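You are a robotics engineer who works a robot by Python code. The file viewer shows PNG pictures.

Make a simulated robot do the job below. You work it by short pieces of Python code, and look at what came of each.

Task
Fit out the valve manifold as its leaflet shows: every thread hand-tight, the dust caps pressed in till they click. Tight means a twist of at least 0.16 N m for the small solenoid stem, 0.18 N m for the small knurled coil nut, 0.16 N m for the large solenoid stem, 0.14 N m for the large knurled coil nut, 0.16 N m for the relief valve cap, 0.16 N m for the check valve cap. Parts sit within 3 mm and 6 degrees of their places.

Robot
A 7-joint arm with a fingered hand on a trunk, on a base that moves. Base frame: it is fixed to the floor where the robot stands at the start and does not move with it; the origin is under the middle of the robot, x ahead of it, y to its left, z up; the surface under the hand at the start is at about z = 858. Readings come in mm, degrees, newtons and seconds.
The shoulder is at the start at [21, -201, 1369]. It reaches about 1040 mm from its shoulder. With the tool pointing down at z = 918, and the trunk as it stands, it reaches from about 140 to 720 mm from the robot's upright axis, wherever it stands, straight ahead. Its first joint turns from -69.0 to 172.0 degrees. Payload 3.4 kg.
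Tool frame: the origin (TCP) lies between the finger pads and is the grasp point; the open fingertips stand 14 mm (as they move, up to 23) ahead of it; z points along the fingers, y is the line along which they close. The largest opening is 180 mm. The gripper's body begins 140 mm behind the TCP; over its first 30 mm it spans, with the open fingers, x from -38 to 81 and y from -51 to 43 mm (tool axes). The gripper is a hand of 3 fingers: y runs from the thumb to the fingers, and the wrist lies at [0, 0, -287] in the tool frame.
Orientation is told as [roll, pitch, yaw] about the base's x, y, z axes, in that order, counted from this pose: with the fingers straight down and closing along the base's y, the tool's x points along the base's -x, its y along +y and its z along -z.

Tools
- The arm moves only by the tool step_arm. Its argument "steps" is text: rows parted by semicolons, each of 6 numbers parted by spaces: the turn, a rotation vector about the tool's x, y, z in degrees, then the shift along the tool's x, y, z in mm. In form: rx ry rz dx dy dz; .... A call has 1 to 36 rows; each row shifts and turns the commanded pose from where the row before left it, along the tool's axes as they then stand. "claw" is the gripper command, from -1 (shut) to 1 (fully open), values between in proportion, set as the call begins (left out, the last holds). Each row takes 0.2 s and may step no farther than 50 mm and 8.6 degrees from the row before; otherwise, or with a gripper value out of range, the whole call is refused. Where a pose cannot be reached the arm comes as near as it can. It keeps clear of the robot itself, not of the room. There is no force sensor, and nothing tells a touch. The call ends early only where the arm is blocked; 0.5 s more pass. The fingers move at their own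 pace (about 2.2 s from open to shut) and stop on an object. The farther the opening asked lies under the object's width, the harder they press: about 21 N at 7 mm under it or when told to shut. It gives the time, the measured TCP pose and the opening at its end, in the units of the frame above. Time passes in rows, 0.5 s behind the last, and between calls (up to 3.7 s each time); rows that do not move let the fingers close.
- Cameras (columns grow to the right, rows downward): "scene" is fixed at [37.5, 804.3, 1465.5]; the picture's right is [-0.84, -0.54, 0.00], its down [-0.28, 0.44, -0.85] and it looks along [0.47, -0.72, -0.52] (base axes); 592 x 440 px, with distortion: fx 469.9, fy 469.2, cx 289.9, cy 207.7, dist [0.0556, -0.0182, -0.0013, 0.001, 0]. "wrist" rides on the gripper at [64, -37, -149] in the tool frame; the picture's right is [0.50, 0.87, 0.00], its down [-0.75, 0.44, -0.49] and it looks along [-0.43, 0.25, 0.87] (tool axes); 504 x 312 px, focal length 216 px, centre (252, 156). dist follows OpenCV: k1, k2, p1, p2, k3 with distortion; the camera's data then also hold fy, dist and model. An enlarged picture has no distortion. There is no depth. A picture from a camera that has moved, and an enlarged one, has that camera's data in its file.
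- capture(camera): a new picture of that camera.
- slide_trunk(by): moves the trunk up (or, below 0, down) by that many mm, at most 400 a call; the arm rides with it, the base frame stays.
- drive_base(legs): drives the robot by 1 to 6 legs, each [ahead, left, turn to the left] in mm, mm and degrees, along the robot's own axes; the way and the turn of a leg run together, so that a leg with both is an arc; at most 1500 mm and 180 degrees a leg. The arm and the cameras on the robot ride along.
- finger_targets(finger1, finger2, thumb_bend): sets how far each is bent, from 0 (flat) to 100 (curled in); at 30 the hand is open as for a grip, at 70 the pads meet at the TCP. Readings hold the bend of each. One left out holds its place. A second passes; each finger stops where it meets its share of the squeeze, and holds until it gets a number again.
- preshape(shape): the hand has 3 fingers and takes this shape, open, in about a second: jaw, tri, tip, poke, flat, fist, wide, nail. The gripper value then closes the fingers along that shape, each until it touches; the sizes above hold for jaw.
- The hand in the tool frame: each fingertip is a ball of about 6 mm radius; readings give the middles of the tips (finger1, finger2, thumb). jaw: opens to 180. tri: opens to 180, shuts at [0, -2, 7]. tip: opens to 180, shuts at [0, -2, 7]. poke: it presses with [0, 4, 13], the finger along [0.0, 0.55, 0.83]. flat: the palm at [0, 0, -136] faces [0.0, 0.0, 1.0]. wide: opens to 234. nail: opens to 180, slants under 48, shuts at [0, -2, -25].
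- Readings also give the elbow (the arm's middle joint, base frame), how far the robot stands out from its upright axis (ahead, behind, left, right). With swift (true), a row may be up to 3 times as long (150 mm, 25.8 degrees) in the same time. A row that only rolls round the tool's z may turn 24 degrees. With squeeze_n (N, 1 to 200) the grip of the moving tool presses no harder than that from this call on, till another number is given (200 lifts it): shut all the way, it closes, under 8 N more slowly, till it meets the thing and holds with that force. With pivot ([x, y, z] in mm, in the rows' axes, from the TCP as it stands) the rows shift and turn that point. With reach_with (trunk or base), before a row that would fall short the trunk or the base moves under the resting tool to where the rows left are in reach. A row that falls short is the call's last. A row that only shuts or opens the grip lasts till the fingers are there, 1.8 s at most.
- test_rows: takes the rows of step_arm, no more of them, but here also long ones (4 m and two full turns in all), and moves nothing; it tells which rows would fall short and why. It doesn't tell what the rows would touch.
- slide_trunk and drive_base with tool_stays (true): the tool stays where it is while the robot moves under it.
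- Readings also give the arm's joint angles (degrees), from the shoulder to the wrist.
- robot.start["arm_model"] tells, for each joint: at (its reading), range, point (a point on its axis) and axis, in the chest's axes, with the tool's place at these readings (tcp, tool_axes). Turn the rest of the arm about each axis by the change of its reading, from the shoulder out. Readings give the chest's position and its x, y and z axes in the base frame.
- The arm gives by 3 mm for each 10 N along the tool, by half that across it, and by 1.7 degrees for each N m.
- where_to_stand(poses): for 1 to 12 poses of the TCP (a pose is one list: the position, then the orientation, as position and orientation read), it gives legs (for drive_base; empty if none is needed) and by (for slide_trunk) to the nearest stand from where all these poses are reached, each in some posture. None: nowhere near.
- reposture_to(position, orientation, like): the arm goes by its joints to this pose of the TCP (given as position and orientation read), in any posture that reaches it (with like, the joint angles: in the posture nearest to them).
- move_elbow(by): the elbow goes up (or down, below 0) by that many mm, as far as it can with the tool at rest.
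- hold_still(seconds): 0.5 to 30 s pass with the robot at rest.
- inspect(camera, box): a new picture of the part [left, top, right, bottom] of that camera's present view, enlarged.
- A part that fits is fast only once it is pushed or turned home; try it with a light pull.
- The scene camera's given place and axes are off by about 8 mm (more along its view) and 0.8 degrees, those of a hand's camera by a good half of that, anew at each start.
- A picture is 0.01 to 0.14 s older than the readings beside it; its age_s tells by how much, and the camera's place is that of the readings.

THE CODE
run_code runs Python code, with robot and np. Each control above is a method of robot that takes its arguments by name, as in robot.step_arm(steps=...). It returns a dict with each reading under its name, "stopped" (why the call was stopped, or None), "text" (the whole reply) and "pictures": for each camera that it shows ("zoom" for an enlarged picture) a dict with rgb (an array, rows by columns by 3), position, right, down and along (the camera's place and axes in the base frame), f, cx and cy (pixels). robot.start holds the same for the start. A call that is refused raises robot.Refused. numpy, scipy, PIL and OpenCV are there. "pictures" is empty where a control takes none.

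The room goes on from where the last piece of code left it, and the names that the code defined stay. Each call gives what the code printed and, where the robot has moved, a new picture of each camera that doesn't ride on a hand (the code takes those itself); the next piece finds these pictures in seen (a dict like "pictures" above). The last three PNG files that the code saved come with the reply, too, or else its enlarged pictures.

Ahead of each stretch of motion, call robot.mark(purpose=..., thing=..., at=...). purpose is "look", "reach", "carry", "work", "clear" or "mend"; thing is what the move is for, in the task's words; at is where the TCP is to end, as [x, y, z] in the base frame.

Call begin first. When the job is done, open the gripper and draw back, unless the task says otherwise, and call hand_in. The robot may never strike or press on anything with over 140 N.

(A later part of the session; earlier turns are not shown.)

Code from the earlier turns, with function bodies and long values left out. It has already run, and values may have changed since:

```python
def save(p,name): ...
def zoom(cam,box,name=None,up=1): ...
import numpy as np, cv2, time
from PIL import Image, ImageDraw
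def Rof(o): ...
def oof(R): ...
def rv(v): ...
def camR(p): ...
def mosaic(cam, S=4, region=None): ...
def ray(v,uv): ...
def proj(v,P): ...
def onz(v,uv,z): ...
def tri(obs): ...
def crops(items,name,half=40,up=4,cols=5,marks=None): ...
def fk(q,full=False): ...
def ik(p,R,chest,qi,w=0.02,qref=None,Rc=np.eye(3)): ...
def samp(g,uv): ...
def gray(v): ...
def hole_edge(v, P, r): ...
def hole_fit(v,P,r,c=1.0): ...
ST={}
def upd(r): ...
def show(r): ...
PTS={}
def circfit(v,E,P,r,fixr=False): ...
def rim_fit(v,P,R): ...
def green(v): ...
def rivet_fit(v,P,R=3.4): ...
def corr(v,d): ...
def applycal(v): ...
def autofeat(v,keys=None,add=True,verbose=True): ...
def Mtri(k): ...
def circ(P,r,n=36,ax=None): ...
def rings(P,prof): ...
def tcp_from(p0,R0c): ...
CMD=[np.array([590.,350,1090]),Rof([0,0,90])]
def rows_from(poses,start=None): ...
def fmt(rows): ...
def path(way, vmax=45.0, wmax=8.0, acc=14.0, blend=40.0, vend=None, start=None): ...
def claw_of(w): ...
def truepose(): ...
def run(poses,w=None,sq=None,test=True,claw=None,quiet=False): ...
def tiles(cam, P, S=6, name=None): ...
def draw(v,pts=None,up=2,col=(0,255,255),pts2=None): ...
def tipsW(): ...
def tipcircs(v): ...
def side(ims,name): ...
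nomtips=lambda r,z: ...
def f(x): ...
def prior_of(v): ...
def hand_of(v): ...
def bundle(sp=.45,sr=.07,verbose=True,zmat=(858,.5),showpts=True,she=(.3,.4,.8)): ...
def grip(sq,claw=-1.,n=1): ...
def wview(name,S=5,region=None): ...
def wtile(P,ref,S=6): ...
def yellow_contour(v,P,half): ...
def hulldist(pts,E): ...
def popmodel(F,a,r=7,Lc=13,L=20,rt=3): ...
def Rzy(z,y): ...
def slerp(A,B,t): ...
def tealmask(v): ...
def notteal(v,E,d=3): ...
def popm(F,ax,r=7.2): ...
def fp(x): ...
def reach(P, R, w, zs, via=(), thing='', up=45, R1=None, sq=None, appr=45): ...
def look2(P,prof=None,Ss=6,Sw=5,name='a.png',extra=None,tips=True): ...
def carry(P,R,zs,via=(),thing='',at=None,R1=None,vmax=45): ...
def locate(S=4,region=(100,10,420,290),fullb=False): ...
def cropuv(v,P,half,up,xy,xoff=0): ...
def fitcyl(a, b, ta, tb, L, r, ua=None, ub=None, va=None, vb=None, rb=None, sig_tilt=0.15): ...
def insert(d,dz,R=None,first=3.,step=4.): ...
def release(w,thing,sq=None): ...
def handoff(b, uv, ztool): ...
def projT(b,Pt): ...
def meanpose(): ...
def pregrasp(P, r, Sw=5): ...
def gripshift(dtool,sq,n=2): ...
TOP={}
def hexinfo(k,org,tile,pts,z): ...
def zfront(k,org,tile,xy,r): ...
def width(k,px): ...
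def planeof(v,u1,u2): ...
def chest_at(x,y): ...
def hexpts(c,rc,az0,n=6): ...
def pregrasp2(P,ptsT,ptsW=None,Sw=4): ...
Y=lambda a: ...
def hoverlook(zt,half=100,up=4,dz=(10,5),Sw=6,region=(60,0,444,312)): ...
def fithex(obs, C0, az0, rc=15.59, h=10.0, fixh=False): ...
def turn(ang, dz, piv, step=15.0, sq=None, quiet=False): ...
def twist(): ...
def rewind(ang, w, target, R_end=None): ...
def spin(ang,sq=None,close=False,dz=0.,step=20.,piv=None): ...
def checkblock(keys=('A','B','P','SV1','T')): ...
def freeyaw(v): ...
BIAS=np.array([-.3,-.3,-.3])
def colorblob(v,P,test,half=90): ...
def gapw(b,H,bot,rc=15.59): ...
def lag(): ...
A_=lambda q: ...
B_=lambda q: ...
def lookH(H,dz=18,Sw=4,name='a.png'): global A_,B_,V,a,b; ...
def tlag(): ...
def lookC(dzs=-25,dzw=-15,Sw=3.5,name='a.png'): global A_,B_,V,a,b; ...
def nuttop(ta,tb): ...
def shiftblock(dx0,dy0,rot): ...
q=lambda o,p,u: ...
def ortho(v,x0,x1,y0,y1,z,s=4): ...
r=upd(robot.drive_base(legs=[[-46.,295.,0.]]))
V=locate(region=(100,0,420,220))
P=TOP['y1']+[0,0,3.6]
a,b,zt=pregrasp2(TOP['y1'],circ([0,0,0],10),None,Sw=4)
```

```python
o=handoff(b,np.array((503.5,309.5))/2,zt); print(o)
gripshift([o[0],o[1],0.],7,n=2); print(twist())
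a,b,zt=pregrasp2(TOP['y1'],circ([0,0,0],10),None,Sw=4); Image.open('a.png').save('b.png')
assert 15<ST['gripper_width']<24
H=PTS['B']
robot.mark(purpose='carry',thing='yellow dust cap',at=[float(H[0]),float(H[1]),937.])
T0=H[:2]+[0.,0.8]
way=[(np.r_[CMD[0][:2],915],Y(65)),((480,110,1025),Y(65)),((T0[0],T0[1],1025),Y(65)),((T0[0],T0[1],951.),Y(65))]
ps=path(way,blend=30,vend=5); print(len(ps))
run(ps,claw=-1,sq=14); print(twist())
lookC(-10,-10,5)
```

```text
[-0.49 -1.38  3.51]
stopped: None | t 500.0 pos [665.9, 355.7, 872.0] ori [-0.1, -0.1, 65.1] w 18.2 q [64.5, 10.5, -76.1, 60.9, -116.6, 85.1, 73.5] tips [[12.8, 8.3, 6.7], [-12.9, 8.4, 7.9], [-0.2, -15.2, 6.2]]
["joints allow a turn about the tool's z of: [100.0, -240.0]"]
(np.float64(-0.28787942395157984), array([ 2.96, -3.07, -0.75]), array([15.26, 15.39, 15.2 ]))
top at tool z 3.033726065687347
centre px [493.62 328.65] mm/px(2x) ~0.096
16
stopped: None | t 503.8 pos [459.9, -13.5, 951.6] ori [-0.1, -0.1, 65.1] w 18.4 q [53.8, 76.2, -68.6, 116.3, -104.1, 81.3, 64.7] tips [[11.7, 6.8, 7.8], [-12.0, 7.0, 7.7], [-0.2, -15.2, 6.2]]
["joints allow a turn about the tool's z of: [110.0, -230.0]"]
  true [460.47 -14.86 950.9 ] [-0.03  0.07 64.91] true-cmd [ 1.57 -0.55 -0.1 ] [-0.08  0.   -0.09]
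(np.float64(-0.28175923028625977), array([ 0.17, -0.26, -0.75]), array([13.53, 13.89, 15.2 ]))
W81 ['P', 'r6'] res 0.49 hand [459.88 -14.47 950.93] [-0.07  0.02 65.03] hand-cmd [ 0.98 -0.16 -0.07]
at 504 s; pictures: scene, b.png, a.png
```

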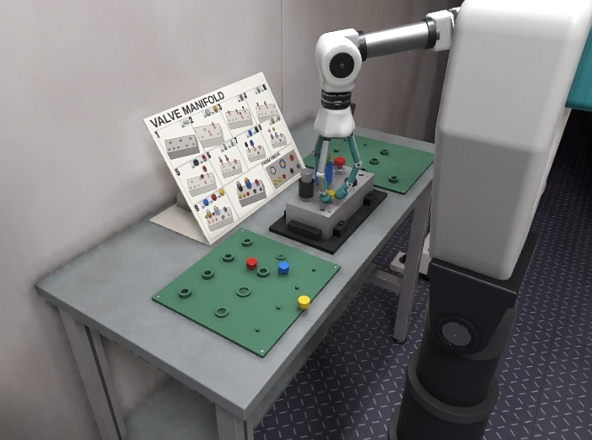

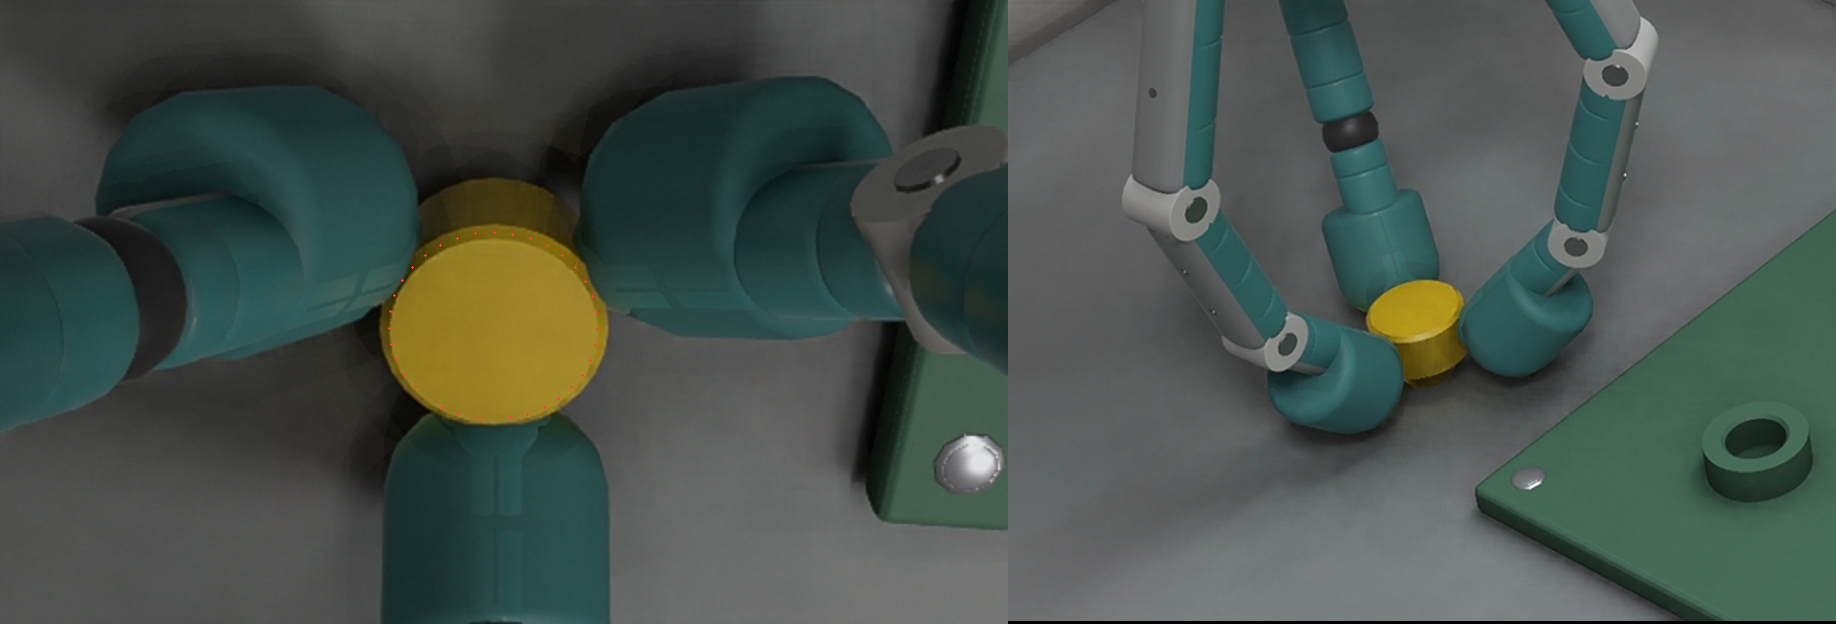

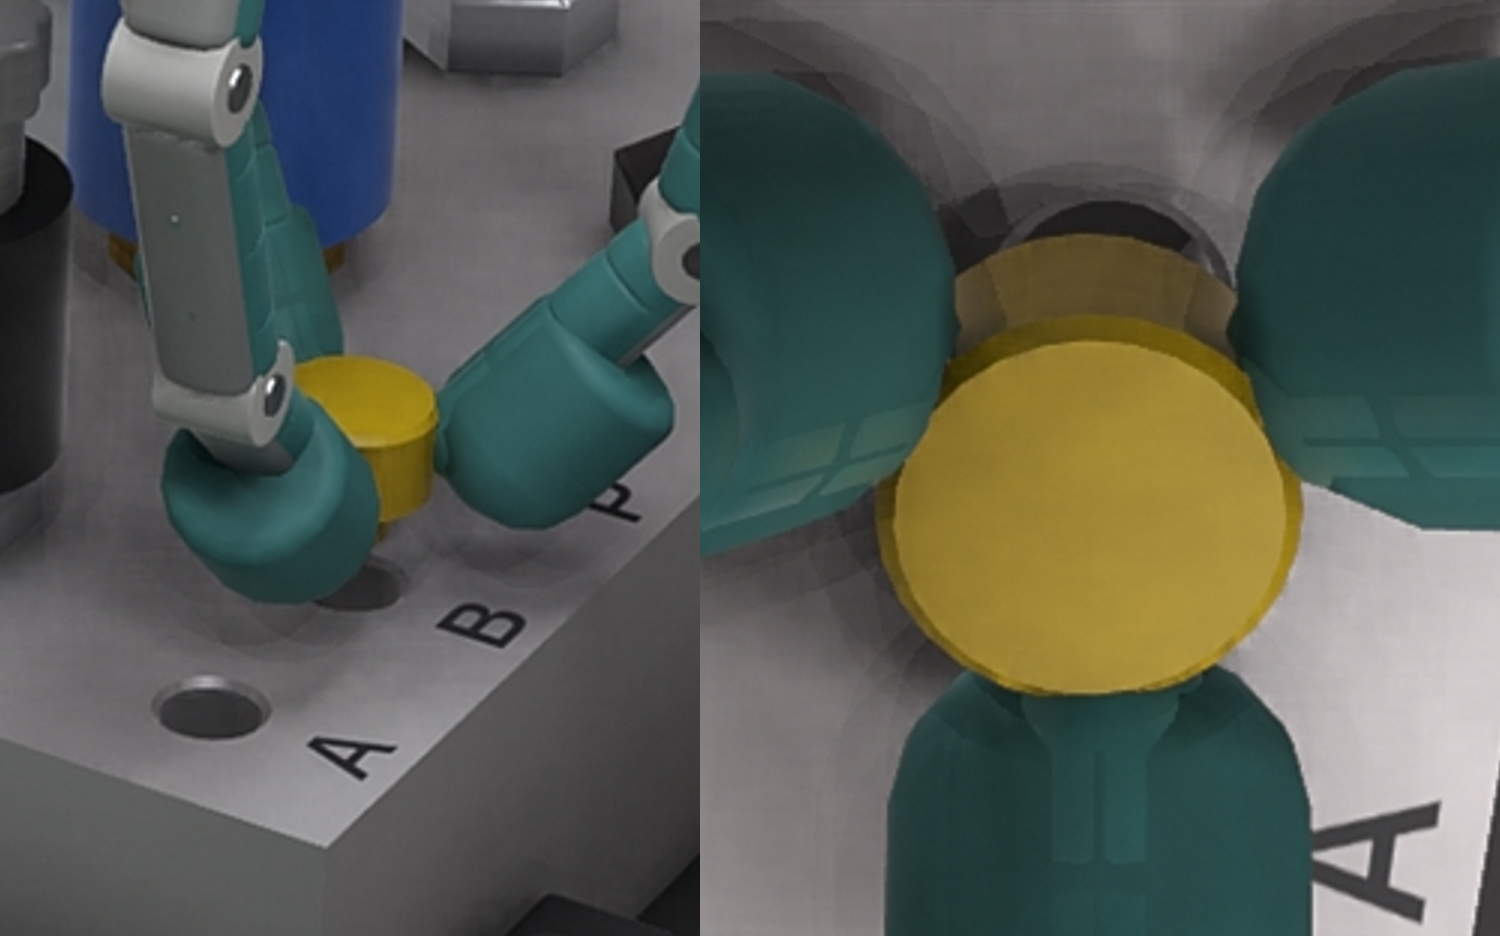

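```python
T,ax=fitcyl(a,b,A_((360.5,396)),B_((1090.5,522)),11.5,11,ub=B_((1093,0))[0],vb=B_((0,234))[1],sig_tilt=.06)
tip=T+ax*19.5; print('d',H-tip,H-T,'tool',ST['true'][1].T@(T-ST['true'][0]))
def capm(T,ax=np.array([0,0,-1.])): return np.concatenate([circ(T+ax*l,r,40,ax) for l,r in [(0,10),(1,11),(11.5,11),(19.5,5.5)]])
def capshow(T,ax,H,name='a.png'):
    m=capm(T,ax); hm=circ(H,7.3,40)
    im=draw(a,m,5,pts2=hm); c=proj(a,(T+H)/2)*5
    side([im.crop((c[0]-350,c[1]-400,c[0]+350,c[1]+400)),draw(b,m,2.6,pts2=hm).crop((300,0,1000,800))],name)
capshow(T,ax,H)
```

```text
top [459.45 -14.9  948.72] bottom [459.66 -14.82 937.22] tilt 1.1 [ 0.02  0.01 -1.  ] res 0.37
d [-0.92 -0.34 -7.36] [ -0.55  -0.21 -26.85] tool [0.57 0.21 2.21]
at 504 s; pictures: a.png
```

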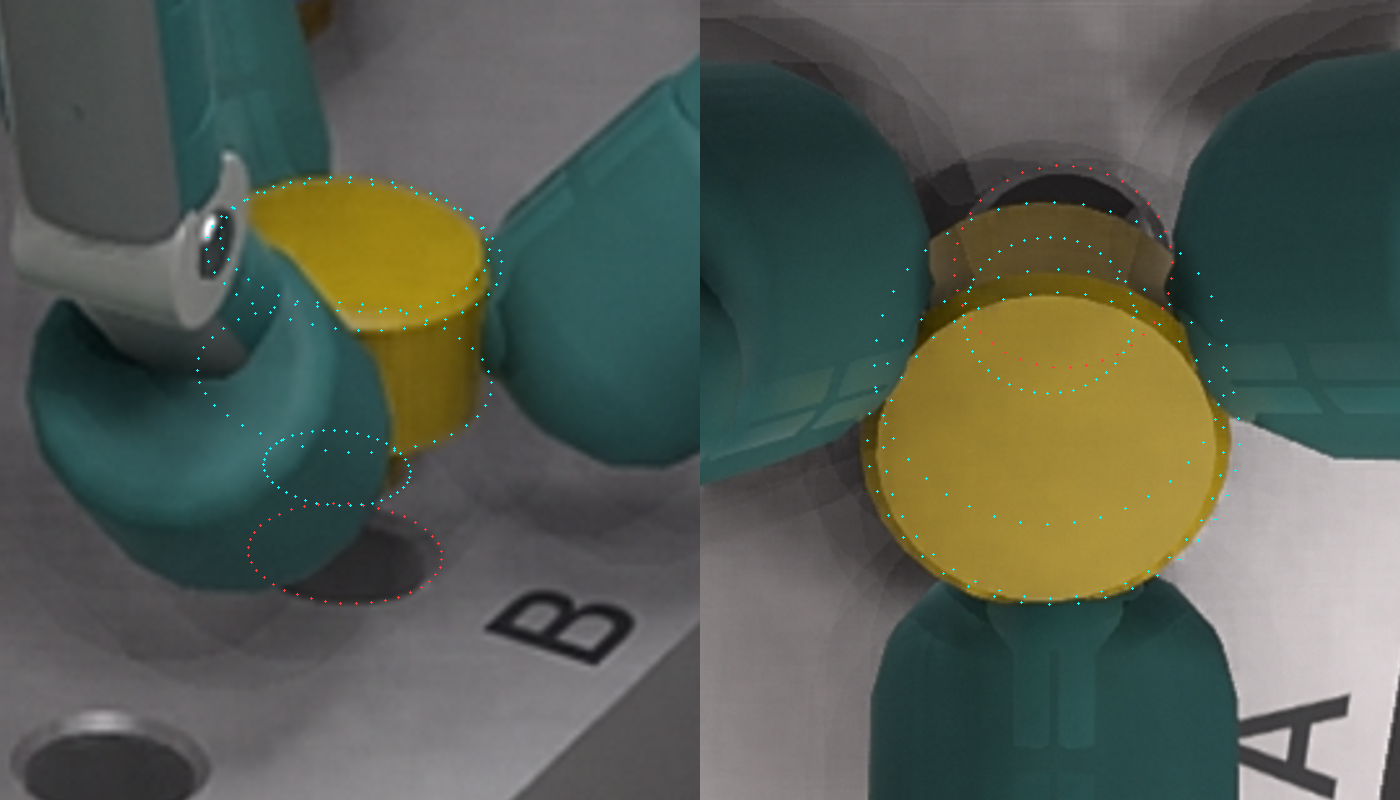

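```python
insert([-1.25,-.45],13.,first=4.5,step=4.3)
robot.mark(purpose='work',thing='yellow dust cap',at=[float(H[0]),float(H[1]),936.])
c0=CMD[0].copy(); run([(c0-[0,0,z],CMD[1]) for z in (2.5,4.5,6,6)],claw=-1,sq=20); print(twist())
lookC(-8,-5,5)
```

```text
stopped: None | t 505.2 pos [459.2, -14.4, 937.8] ori [-0.1, -0.1, 65.0] w 18.4 q [52.6, 76.0, -69.1, 115.9, -105.2, 79.8, 64.8] tips [[11.7, 6.8, 7.8], [-12.0, 7.0, 7.7], [-0.2, -15.2, 6.2]]
["joints allow a turn about the tool's z of: [110.0, -230.0]"]
  true [457.51 -14.3  938.13] [-0.14  0.07 65.08] true-cmd [-0.13  0.46  0.13] [-0.12 -0.1   0.08]
stopped: None | t 506.3 pos [458.3, -13.8, 935.2] ori [-0.2, -0.1, 65.0] w 19.0 q [52.3, 76.0, -69.2, 115.8, -105.5, 79.4, 64.7] tips [[11.7, 6.8, 7.8], [-10.4, 6.2, 5.5], [-0.3, -14.8, 6.4]]
["joints allow a turn about the tool's z of: [110.0, -230.0]"]
  true [457.75 -15.1  935.81] [-0.25 -0.06 65.06] true-cmd [ 0.1  -0.34  3.81] [-0.05 -0.26  0.06]
(np.float64(-0.5992266929031776), array([ 0.17, -0.8 , -1.16]), array([13.53, 12.11, 14.8 ]))
W82 ['P', 'r7', 'r6', 'r8'] res 1.71 hand [457.96 -14.57 935.24] [-0.15 -0.09 65.02] hand-cmd [0.31 0.19 3.24]
at 507 s; pictures: scene, a.png
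```

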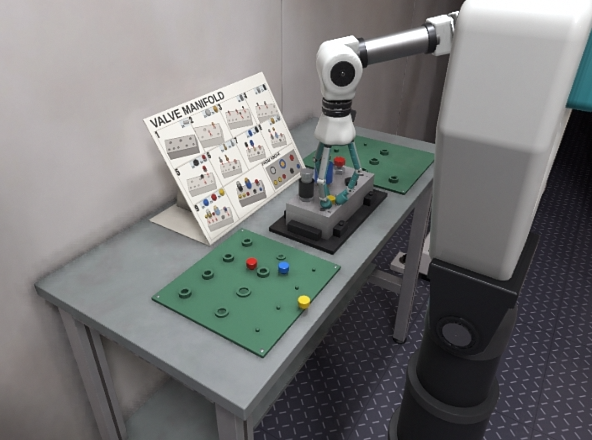

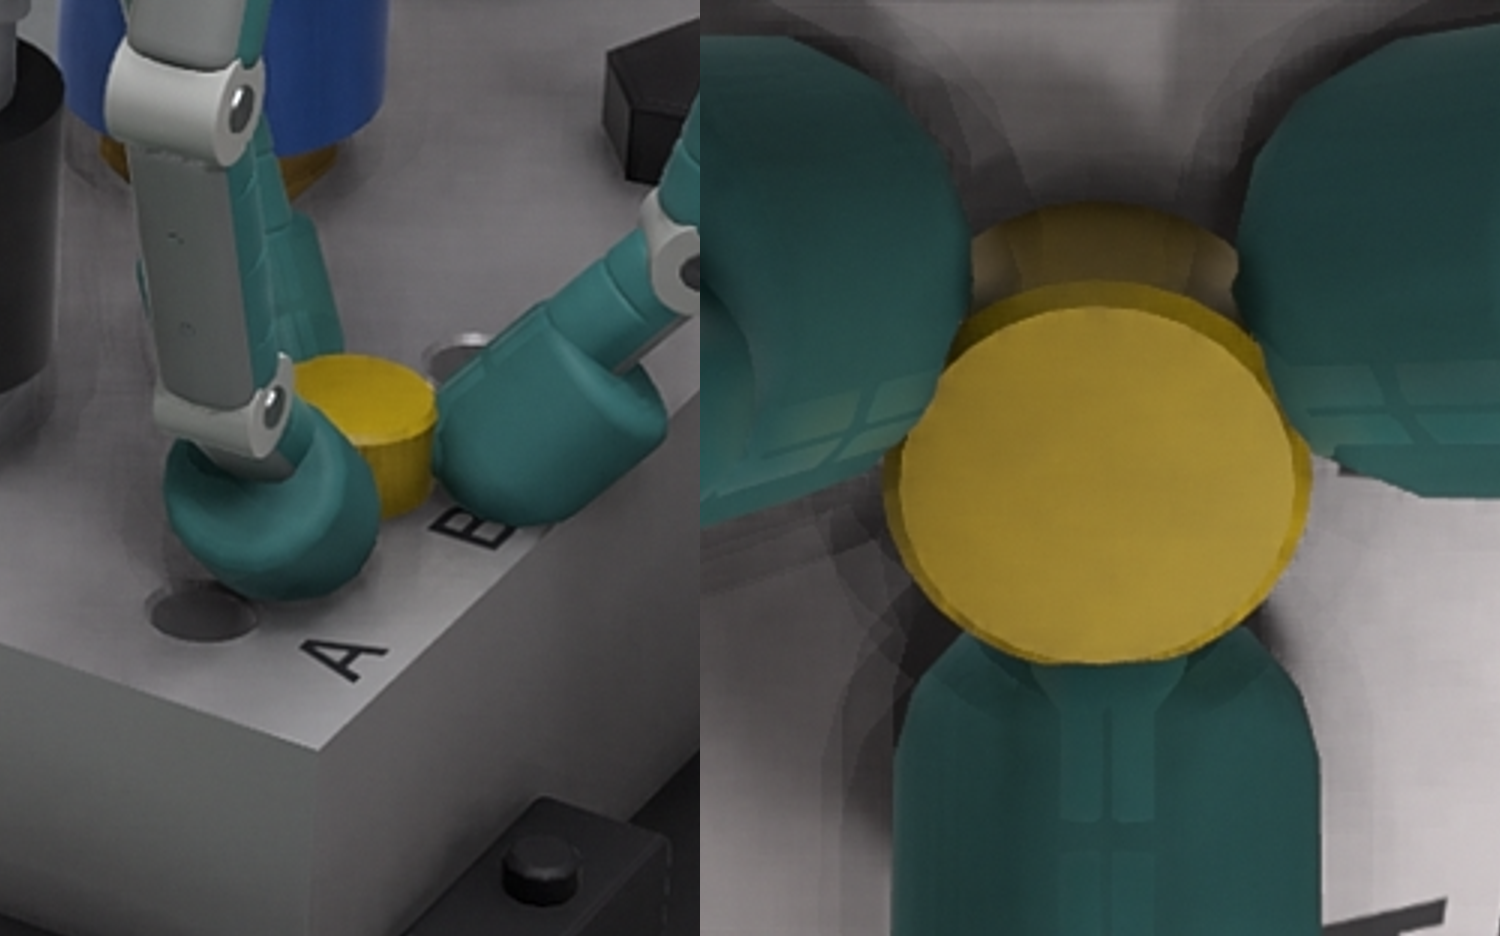

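```python
def capz(H,ta,tb):
    T=tri([(a,A_(ta)),(b,B_(tb))]); print('cap top',T[0],'miss %.2f'%T[1][0],'rel',T[0]-H); return T[0]
capz(H,(357,394),(1098,490))
def captile(H): 
    t=tiles('scene',H+[0,0,6],6); return t
def capcmp(ts,H,name='a.png'):
    crops([(t,proj(t,H+[0,0,11.5]),l,proj(t,capm(H+[0,0,11.5]))) for t,l in ts],name,45,6,3)
t0=captile(H)
c0=CMD[0].copy(); run([(c0+[0,0,z],CMD[1]) for z in (3.2,5.3,5.3)],claw=-1,sq=12)
t1=captile(H); V=locate(region=(60,0,444,312))
capcmp([(t0,'pressed'),(t1,'pulled')],H)
```

```text
cap top [458.16 -15.48 934.88] miss 0.21 rel [-0.73 -0.37 13.01]
stopped: None | t 507.7 pos [457.2, -15.9, 938.3] ori [-0.1, -0.1, 65.1] w 18.3 q [52.4, 76.0, -69.0, 115.8, -105.2, 79.8, 64.6] tips [[11.7, 6.8, 7.8], [-13.2, 5.3, 8.1], [0.0, -16.9, 7.0]]
["joints allow a turn about the tool's z of: [110.0, -230.0]"]
  true [457.69 -16.24 938.12] [-0.01  0.06 65.1 ] true-cmd [ 0.04 -1.48  0.82] [-0.06  0.02  0.1 ]
W83 ['P', 'r6', 'r8'] res 1.34 hand [458.21 -15.08 937.87] [-0.04 -0.   65.04] hand-cmd [ 0.56 -0.32  0.57]
at 508 s; pictures: scene, a.png
```

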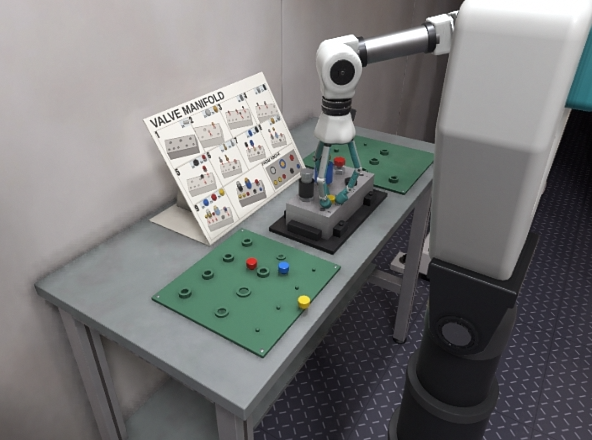

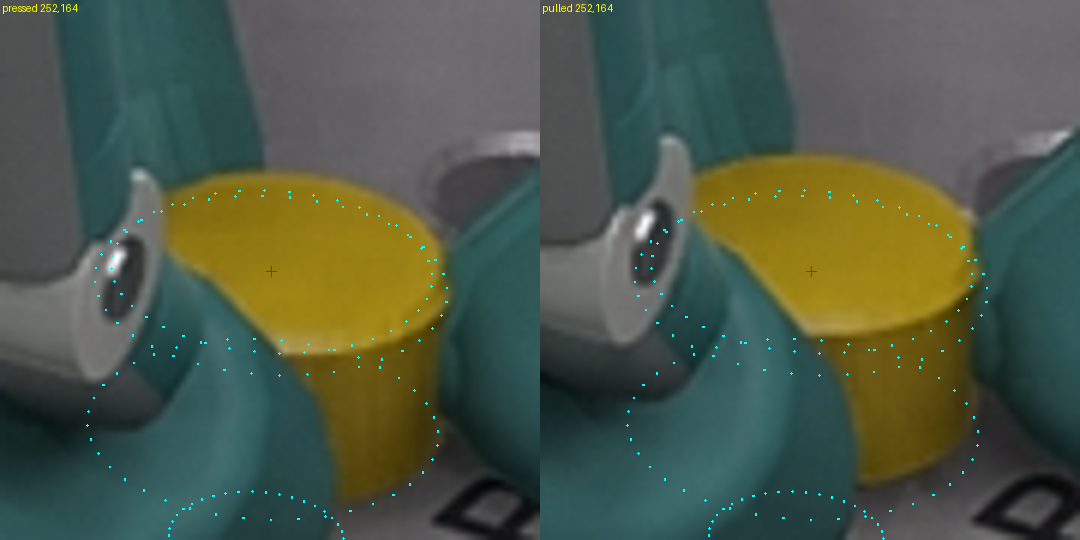

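```python
robot.mark(purpose='work',thing='yellow dust cap',at=[float(H[0]),float(H[1]),946.5])
c0=CMD[0].copy(); xy=H[:2]-[.5,-.2]
run([(c0,CMD[1]),(np.r_[xy,c0[2]+5],CMD[1]),(np.r_[xy,950],CMD[1]),(np.r_[xy,953],CMD[1])],w=30,quiet=True)
t0=captile(H)
run([(np.r_[xy,z],CMD[1]) for z in (953,953,950,947,944,941,941)],claw=-1,sq=14); print(ST['fingertips'])
t1=captile(H); V=locate(region=(60,0,444,312))
capcmp([(t0,'resting'),(t1,'pressed')],H); draw(t1,None,2).save('b.png')
```

```text
stopped: None | t 512.2 pos [460.2, -13.9, 948.3] ori [-0.2, -0.2, 65.1] w 0.0 q [52.9, 76.2, -68.2, 116.1, -104.4, 80.6, 64.4] tips [[4.3, 2.2, 7.3], [-1.2, 2.4, 7.0], [0.1, -2.9, 5.9]]
["joints allow a turn about the tool's z of: [110.0, -230.0]"]
  true [458.76 -13.61 948.1 ] [-0.27 -0.07 65.08] true-cmd [0.36 1.3  7.1 ] [-0.05 -0.27  0.08]
[[4.3, 2.2, 7.3], [-1.2, 2.4, 7.0], [0.1, -2.9, 5.9]]
W84 ['P', 'r6'] res 3.06 hand [458.7  -13.78 947.44] [-0.07 -0.14 65.08] hand-cmd [0.3  1.13 6.44]
at 512 s; pictures: scene, a.png, b.png
```

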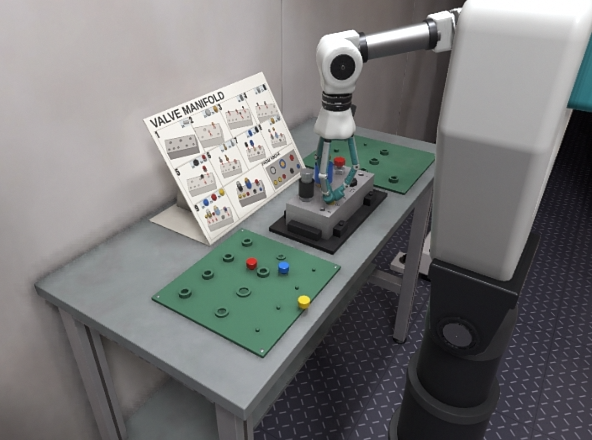

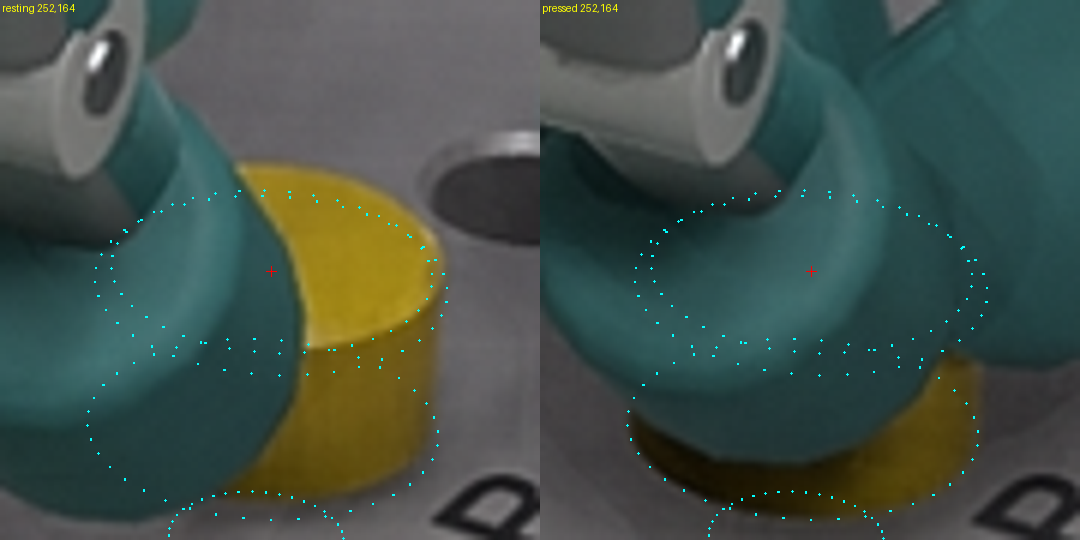

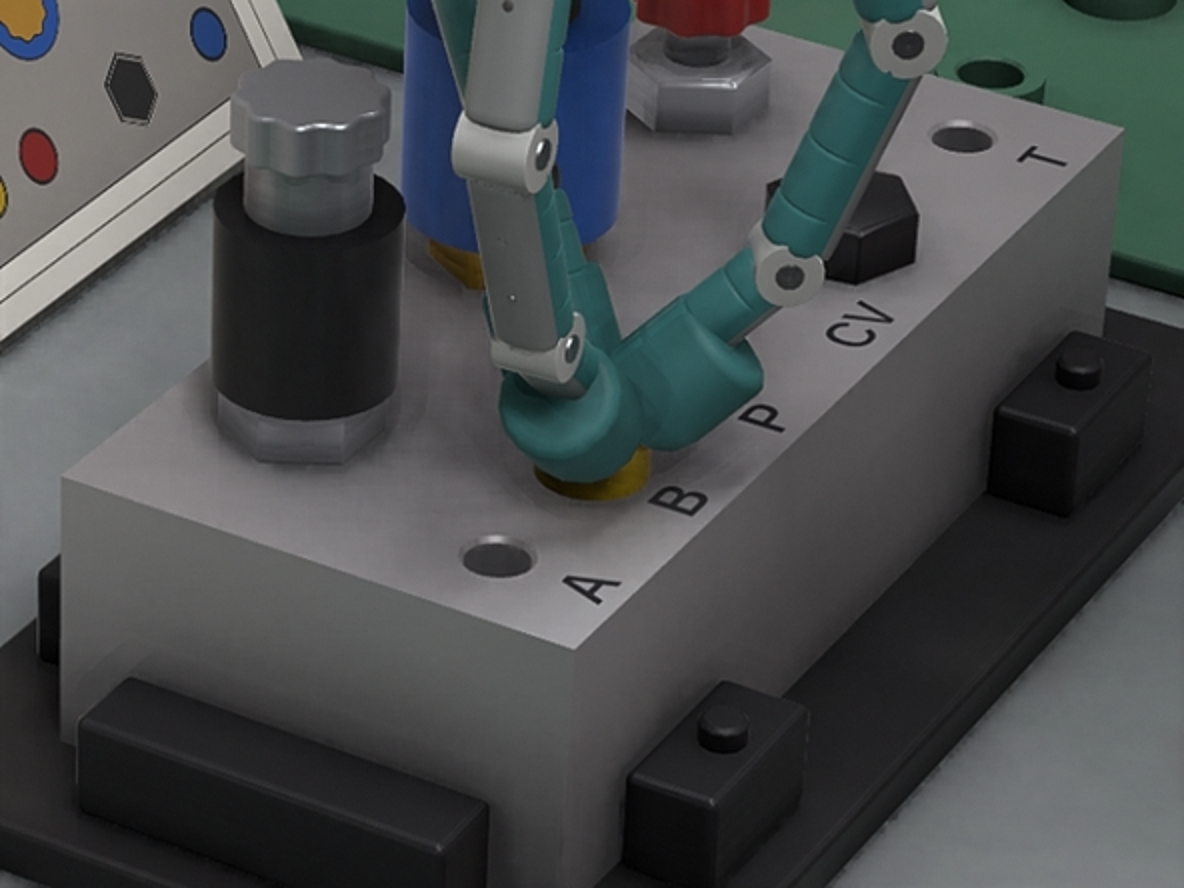

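```python
def pulltest(H,xy,zg=937.2,pull=2.2):
    R=CMD[1]
    run([(np.r_[xy,z],R) for z in (946,950)],quiet=True)
    run([(np.r_[xy,z],R) for z in (950.5,949,944,939.5,zg)],w=30,quiet=True)
    t0=captile(H); z0=(ST['position'][2]+truepose()[0][2])/2
    run([(np.r_[xy,z],R) for z in (zg,zg,zg+pull*.5,zg+pull,zg+pull)],claw=-1,sq=9); z1=(ST['position'][2]+ST['true'][0][2])/2
    t1=captile(H); print('hand z',z0,z1); capcmp([(t0,'before'),(t1,'pulled')],H); return t0,t1
t0,t1=pulltest(H,xy)
```

```text
stopped: None | t 517.3 pos [459.9, -14.0, 940.5] ori [-0.1, 0.0, 65.2] w 19.2 q [52.1, 76.0, -68.3, 115.9, -105.1, 80.1, 64.6] tips [[12.2, 8.0, 7.2], [-11.8, 7.2, 7.5], [0.3, -14.8, 5.9]]
["joints allow a turn about the tool's z of: [110.0, -230.0]"]
  true [458.33 -14.79 939.18] [-0.13  0.03 65.  ] true-cmd [-0.06  0.12 -0.22] [-0.08 -0.11  0.  ]
hand z 938.1891186387784 939.8398280544701
at 517 s; pictures: scene, a.png
```

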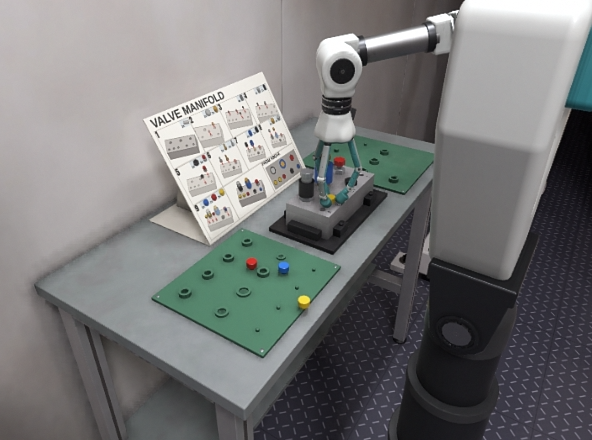

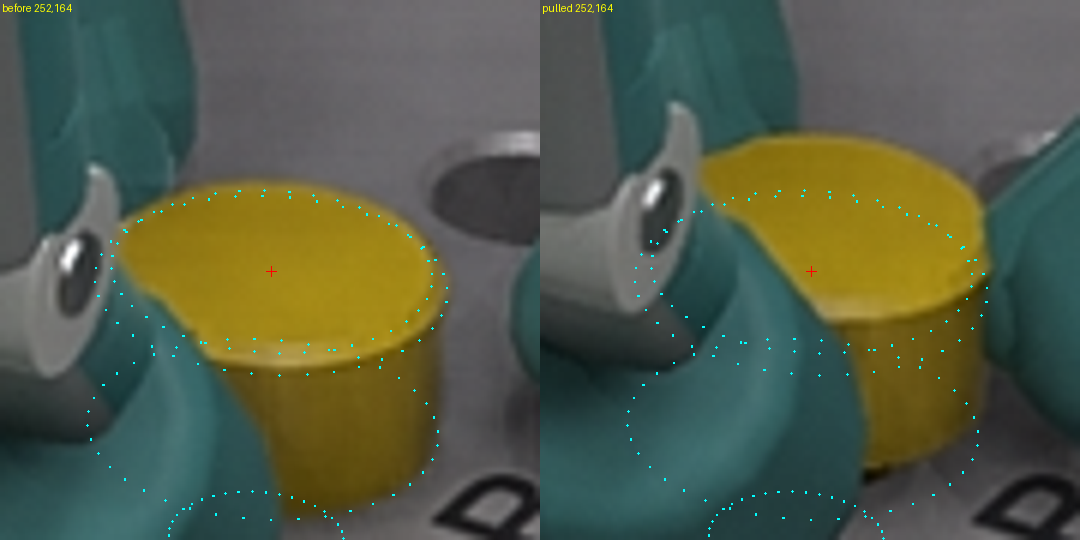

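```python
robot.mark(purpose='mend',thing='yellow dust cap',at=[float(H[0]),float(H[1]),946.5])
R=CMD[1]; xy=xy+[.3,0]
run([(np.r_[xy,z],R) for z in (943,948,951,951,948,944,940,937.5)],quiet=True)
lookC(-8,-5,5,'b.png')
run([(np.r_[xy,z],R) for z in (937.5,942,950,953.5)],w=30,quiet=True)
t0=captile(H)
def toppress(xy,zend):
    R=CMD[1]; zs=[953.5,953.5,950]+list(np.linspace(947,zend,4))+[zend]
    run([(np.r_[xy,z],R) for z in zs],claw=-1,sq=14); print(ST['fingertips'])
toppress(xy,936.)
t1=captile(H); V=locate(region=(60,0,444,312))
capcmp([(t0,'resting'),(t1,'pressed')],H)
```

```text
W85 ['P', 'r7', 'r6', 'r8'] res 0.76 hand [458.86 -15.19 938.63] [-0.05 -0.01 65.03] hand-cmd [ 0.16 -0.28  1.13]
stopped: None | t 523.9 pos [459.2, -12.7, 948.2] ori [-0.2, -0.3, 65.1] w 0.0 q [53.7, 76.2, -69.5, 115.8, -104.4, 79.9, 64.3] tips [[4.4, 2.7, 7.2], [-2.0, 4.7, 6.8], [-0.1, -2.7, 7.6]]
["joints allow a turn about the tool's z of: [110.0, -230.0]"]
  true [459.05 -13.93 948.37] [-0.38 -0.28 65.09] true-cmd [ 0.36  0.98 12.37] [ 0.09 -0.47  0.09]
[[4.4, 2.7, 7.2], [-2.0, 4.7, 6.8], [-0.1, -2.7, 7.6]]
W86 ['P'] res 3.63 hand [459.24 -11.95 944.33] [-0.19 -0.23 65.06] hand-cmd [0.54 2.96 8.33]
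at 524 s; pictures: scene, b.png, a.png
```

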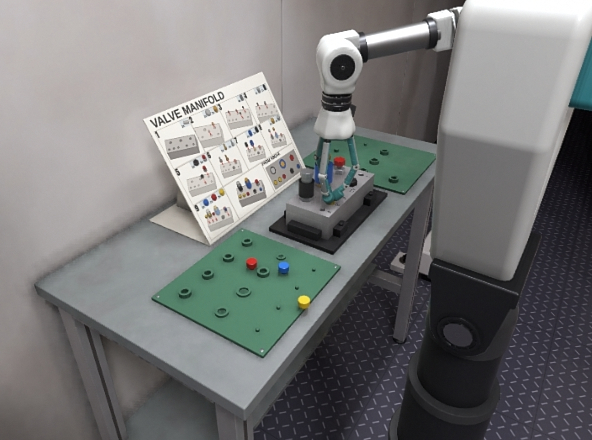

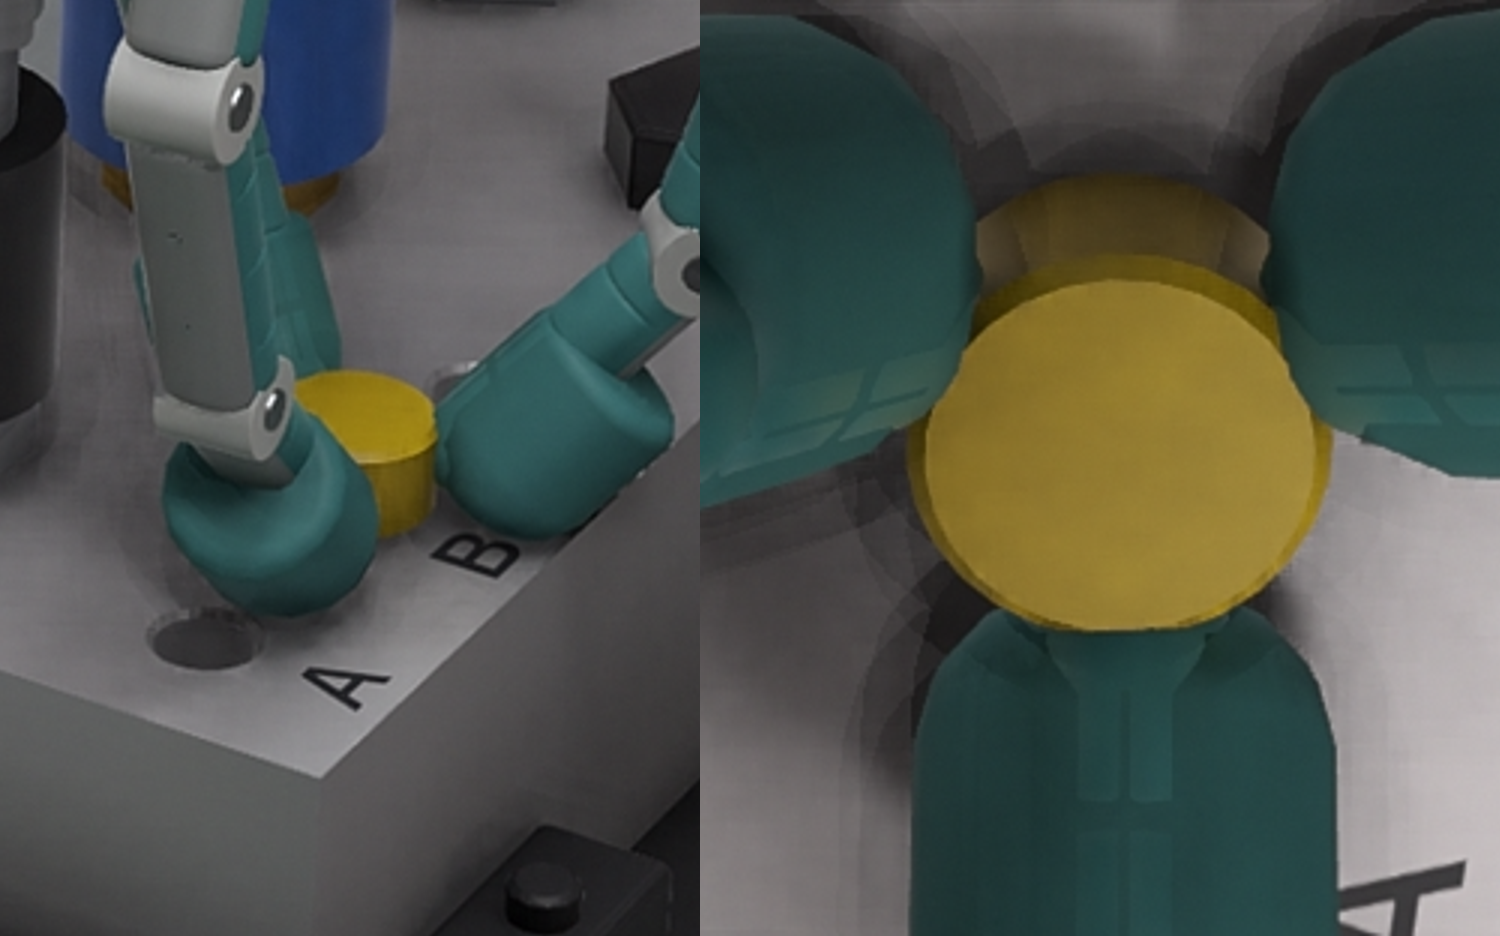

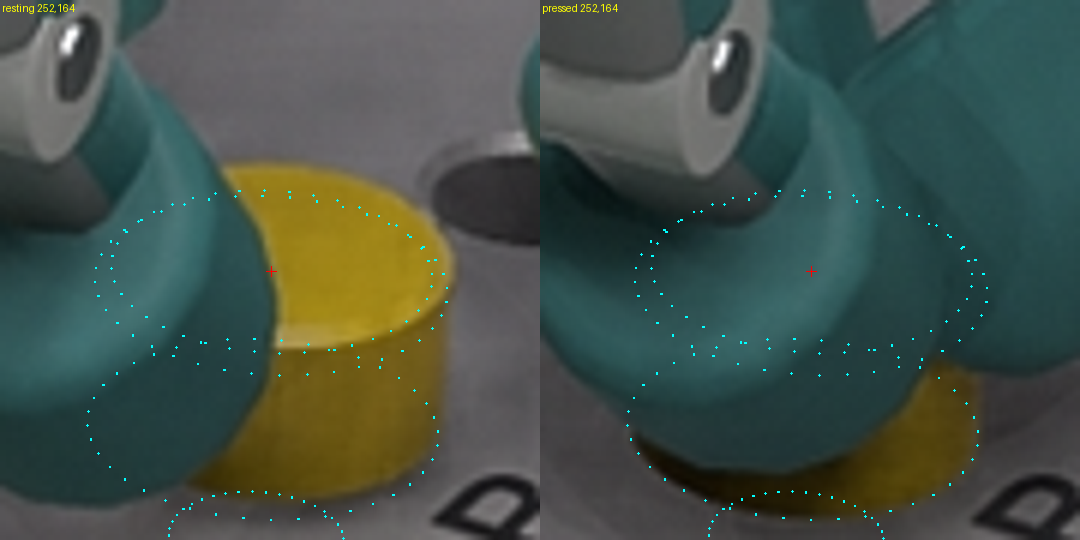

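```python
def pulltest(H,xy,zg=936.6,pull=1.5,sq=4):
    R=CMD[1]
    run([(np.r_[xy,z],R) for z in (942,947,950.5)],quiet=True)
    run([(np.r_[xy,z],R) for z in (951,949,944,939.5,zg)],w=29,quiet=True)
    t0=captile(H); z0=(ST['position'][2]+truepose()[0][2])/2
    run([(np.r_[xy,z],R) for z in (zg,zg,zg,zg+pull*.5,zg+pull,zg+pull)],claw=-1,sq=sq); z1=(ST['position'][2]+ST['true'][0][2])/2
    t1=captile(H); print('hand z',z0,z1); capcmp([(t0,'before'),(t1,'pulled')],H); return t0,t1
robot.mark(purpose='work',thing='yellow dust cap',at=[float(H[0]),float(H[1]),938.])
t0,t1=pulltest(H,xy)
```

```text
stopped: None | t 528.8 pos [457.1, -14.1, 938.5] ori [0.0, 0.1, 65.1] w 18.8 q [52.9, 75.8, -69.7, 115.7, -105.3, 79.6, 64.8] tips [[13.0, 7.9, 8.1], [-11.8, 6.9, 5.9], [0.0, -16.7, 7.0]]
["joints allow a turn about the tool's z of: [110.0, -230.0]"]
  true [458.2  -14.06 938.21] [-0.07  0.04 65.06] true-cmd [-0.5   0.85  0.11] [-0.07 -0.05  0.06]
hand z 938.6519056014678 938.3530776156009
at 529 s; pictures: scene, a.png
```

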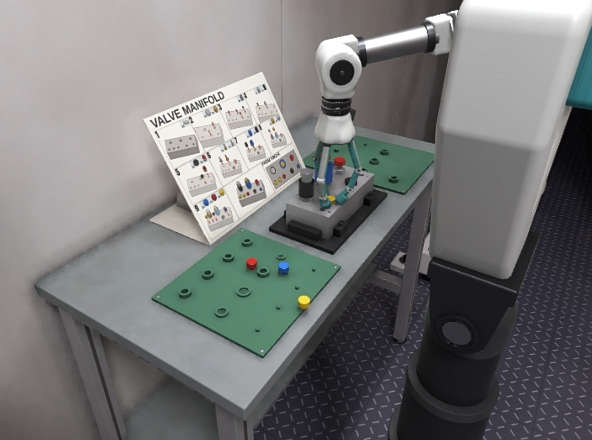

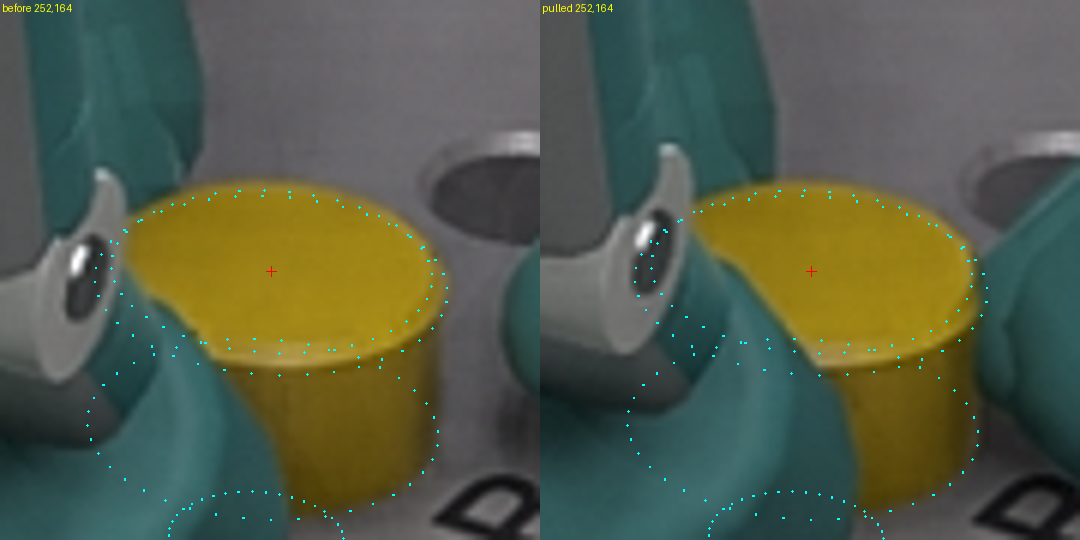

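```python
release(34,'yellow dust cap')
tB=captile(H)
P=TOP['y2']+[0.3,0,3.2]
robot.mark(purpose='reach',thing='yellow dust cap',at=[float(x) for x in P])
run(path([(np.r_[CMD[0][:2],1000],Y(65)),((430,70,1010),Y(58)),(np.r_[P[:2],930],Y(33)),(P,Y(33))],blend=30,vend=5),w=34)
a,b,zt=pregrasp2(TOP['y2'],circ([0,0,0],10),None,Sw=4)
capcmp([(tB,'released'),(captile(H),'hand away')],H,'b.png')
```

```text
stopped: None | t 530.0 pos [459.6, -14.8, 939.1] ori [-0.1, 0.0, 65.1] w 33.4 q [52.9, 75.8, -69.7, 115.7, -105.2, 79.6, 64.7] tips [[20.0, 12.4, 7.3], [-19.6, 11.7, 8.1], [0.0, -23.7, 7.0]]
["joints allow a turn about the tool's z of: [110.0, -230.0]"]
stopped: None | t 533.1 pos [366.6, 244.8, 881.8] ori [-0.2, 0.0, 33.1] w 33.5 q [48.5, 38.7, -78.6, 124.9, -125.4, 95.2, 138.4] tips [[20.0, 12.4, 7.3], [-19.6, 11.7, 8.1], [0.0, -23.7, 7.0]]
["joints allow a turn about the tool's z of: [50.0, -340.0]"]
  true [365.08 246.49 881.15] [-0.09  0.17 32.99] true-cmd [0.18 0.76 0.97] [-0.17  0.09 -0.01]
top at tool z 4.49562815463014
centre px [503.28 318.68] mm/px(2x) ~0.096
at 533 s; pictures: scene, a.png, b.png
```

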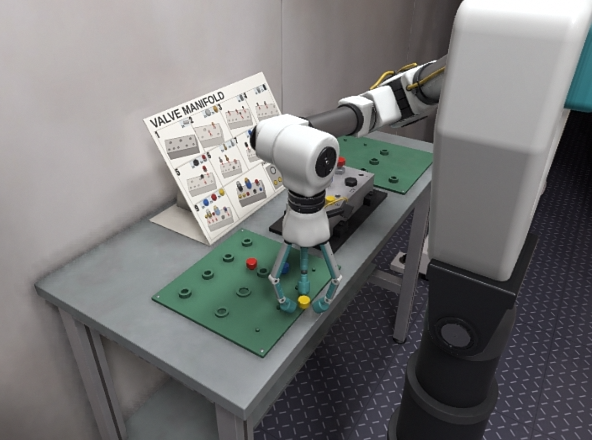

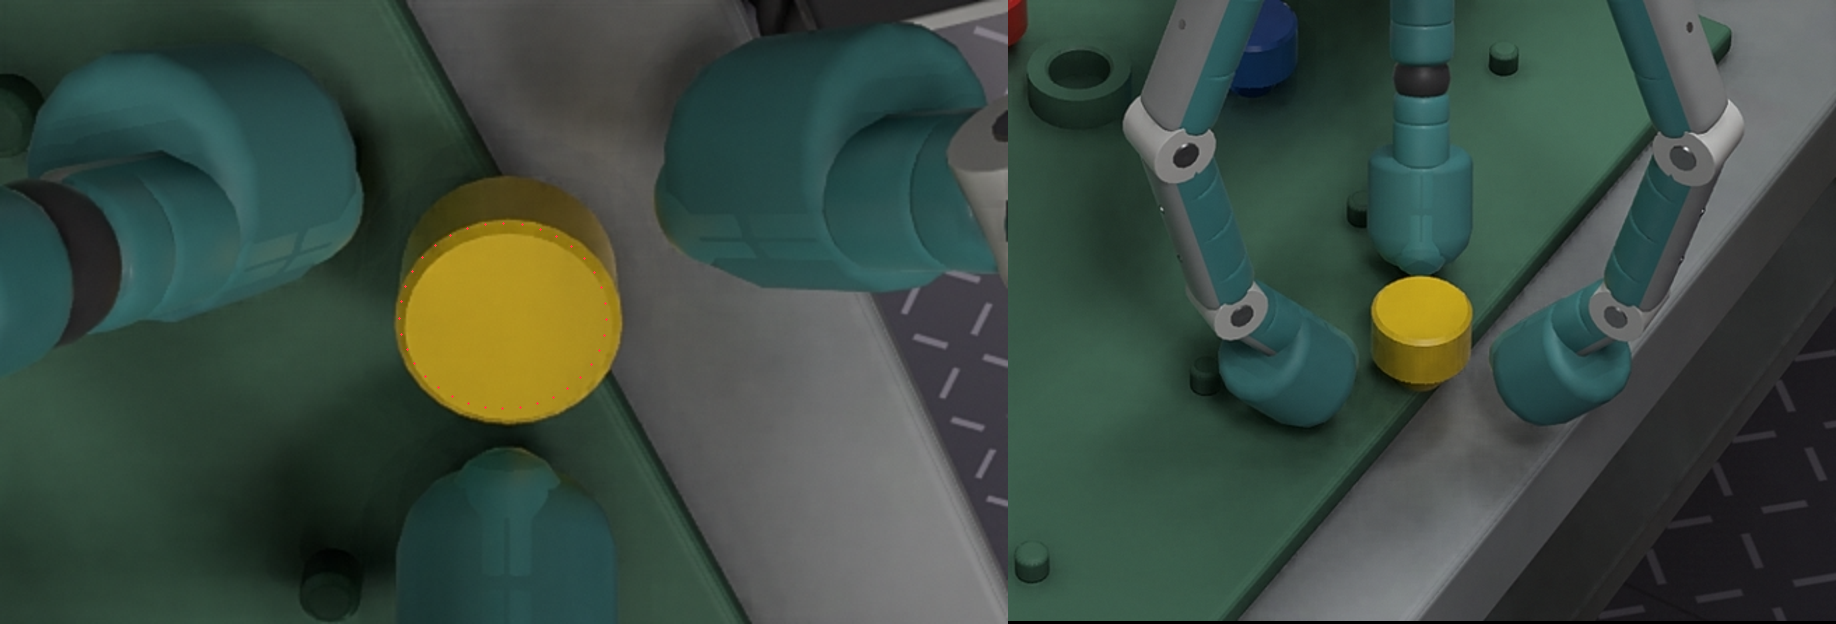

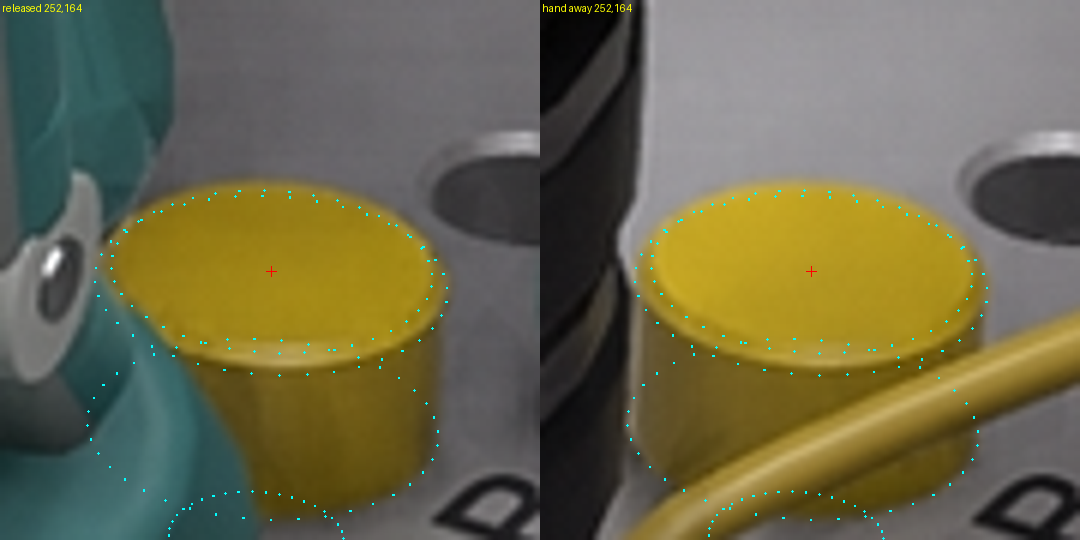

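```python
o=handoff(b,np.array((508.5,330))/2,zt-.4); print(o)
gripshift([o[0],o[1],0.3],7,n=2); print(twist())
a,b,zt=pregrasp2(TOP['y2'],circ([0,0,0],10),None,Sw=4); Image.open('a.png').save('b.png')
assert 15<ST['gripper_width']<24
H=PTS['A']
robot.mark(purpose='carry',thing='yellow dust cap',at=[float(H[0]),float(H[1]),939.])
T0=H[:2]+[-.6,0.2]
way=[(np.r_[CMD[0][:2],925],Y(33)),((440,95,1000),Y(33)),((T0[0],T0[1],1000),Y(33)),((T0[0],T0[1],950.),Y(33))]
ps=path(way,blend=30,vend=5); print(len(ps))
run(ps,claw=-1,sq=10); print(twist())
lookC(-10,-10,5)
```

```text
[-0.63  0.95  4.1 ]
stopped: None | t 534.2 pos [364.4, 246.7, 881.7] ori [-0.2, 0.0, 33.1] w 19.0 q [48.4, 38.5, -78.6, 124.8, -125.5, 95.2, 138.5] tips [[14.1, 7.9, 7.1], [-12.5, 7.4, 6.3], [0.4, -13.5, 7.3]]
["joints allow a turn about the tool's z of: [50.0, -340.0]"]
(np.float64(0.11094067781872734), array([-0.74, -0.63,  1.7 ]), array([16.16, 14.53, 13.51]))
top at tool z 3.481430401777743
centre px [506.44 316.97] mm/px(2x) ~0.096
12
stopped: None | t 537.2 pos [459.6, 22.3, 950.1] ori [-0.2, -0.1, 33.1] w 18.6 q [52.4, 71.5, -66.5, 118.2, -106.5, 84.5, 102.2] tips [[14.1, 7.9, 7.1], [-12.5, 7.4, 6.3], [0.4, -13.5, 7.3]]
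["joints allow a turn about the tool's z of: [70.0, -270.0]"]
  true [459.23  20.34 950.27] [-0.19  0.   33.04] true-cmd [ 1.41 -0.74  0.27] [-0.16 -0.1   0.04]
(np.float64(0.11094067781872734), array([-0.74, -0.63,  1.7 ]), array([16.16, 14.53, 13.51]))
W87 ['P', 'r5'] res 0.63 hand [458.61  20.89 950.02] [-0.13 -0.   33.07] hand-cmd [ 0.78 -0.2   0.02]
at 537 s; pictures: scene, b.png, a.png
```

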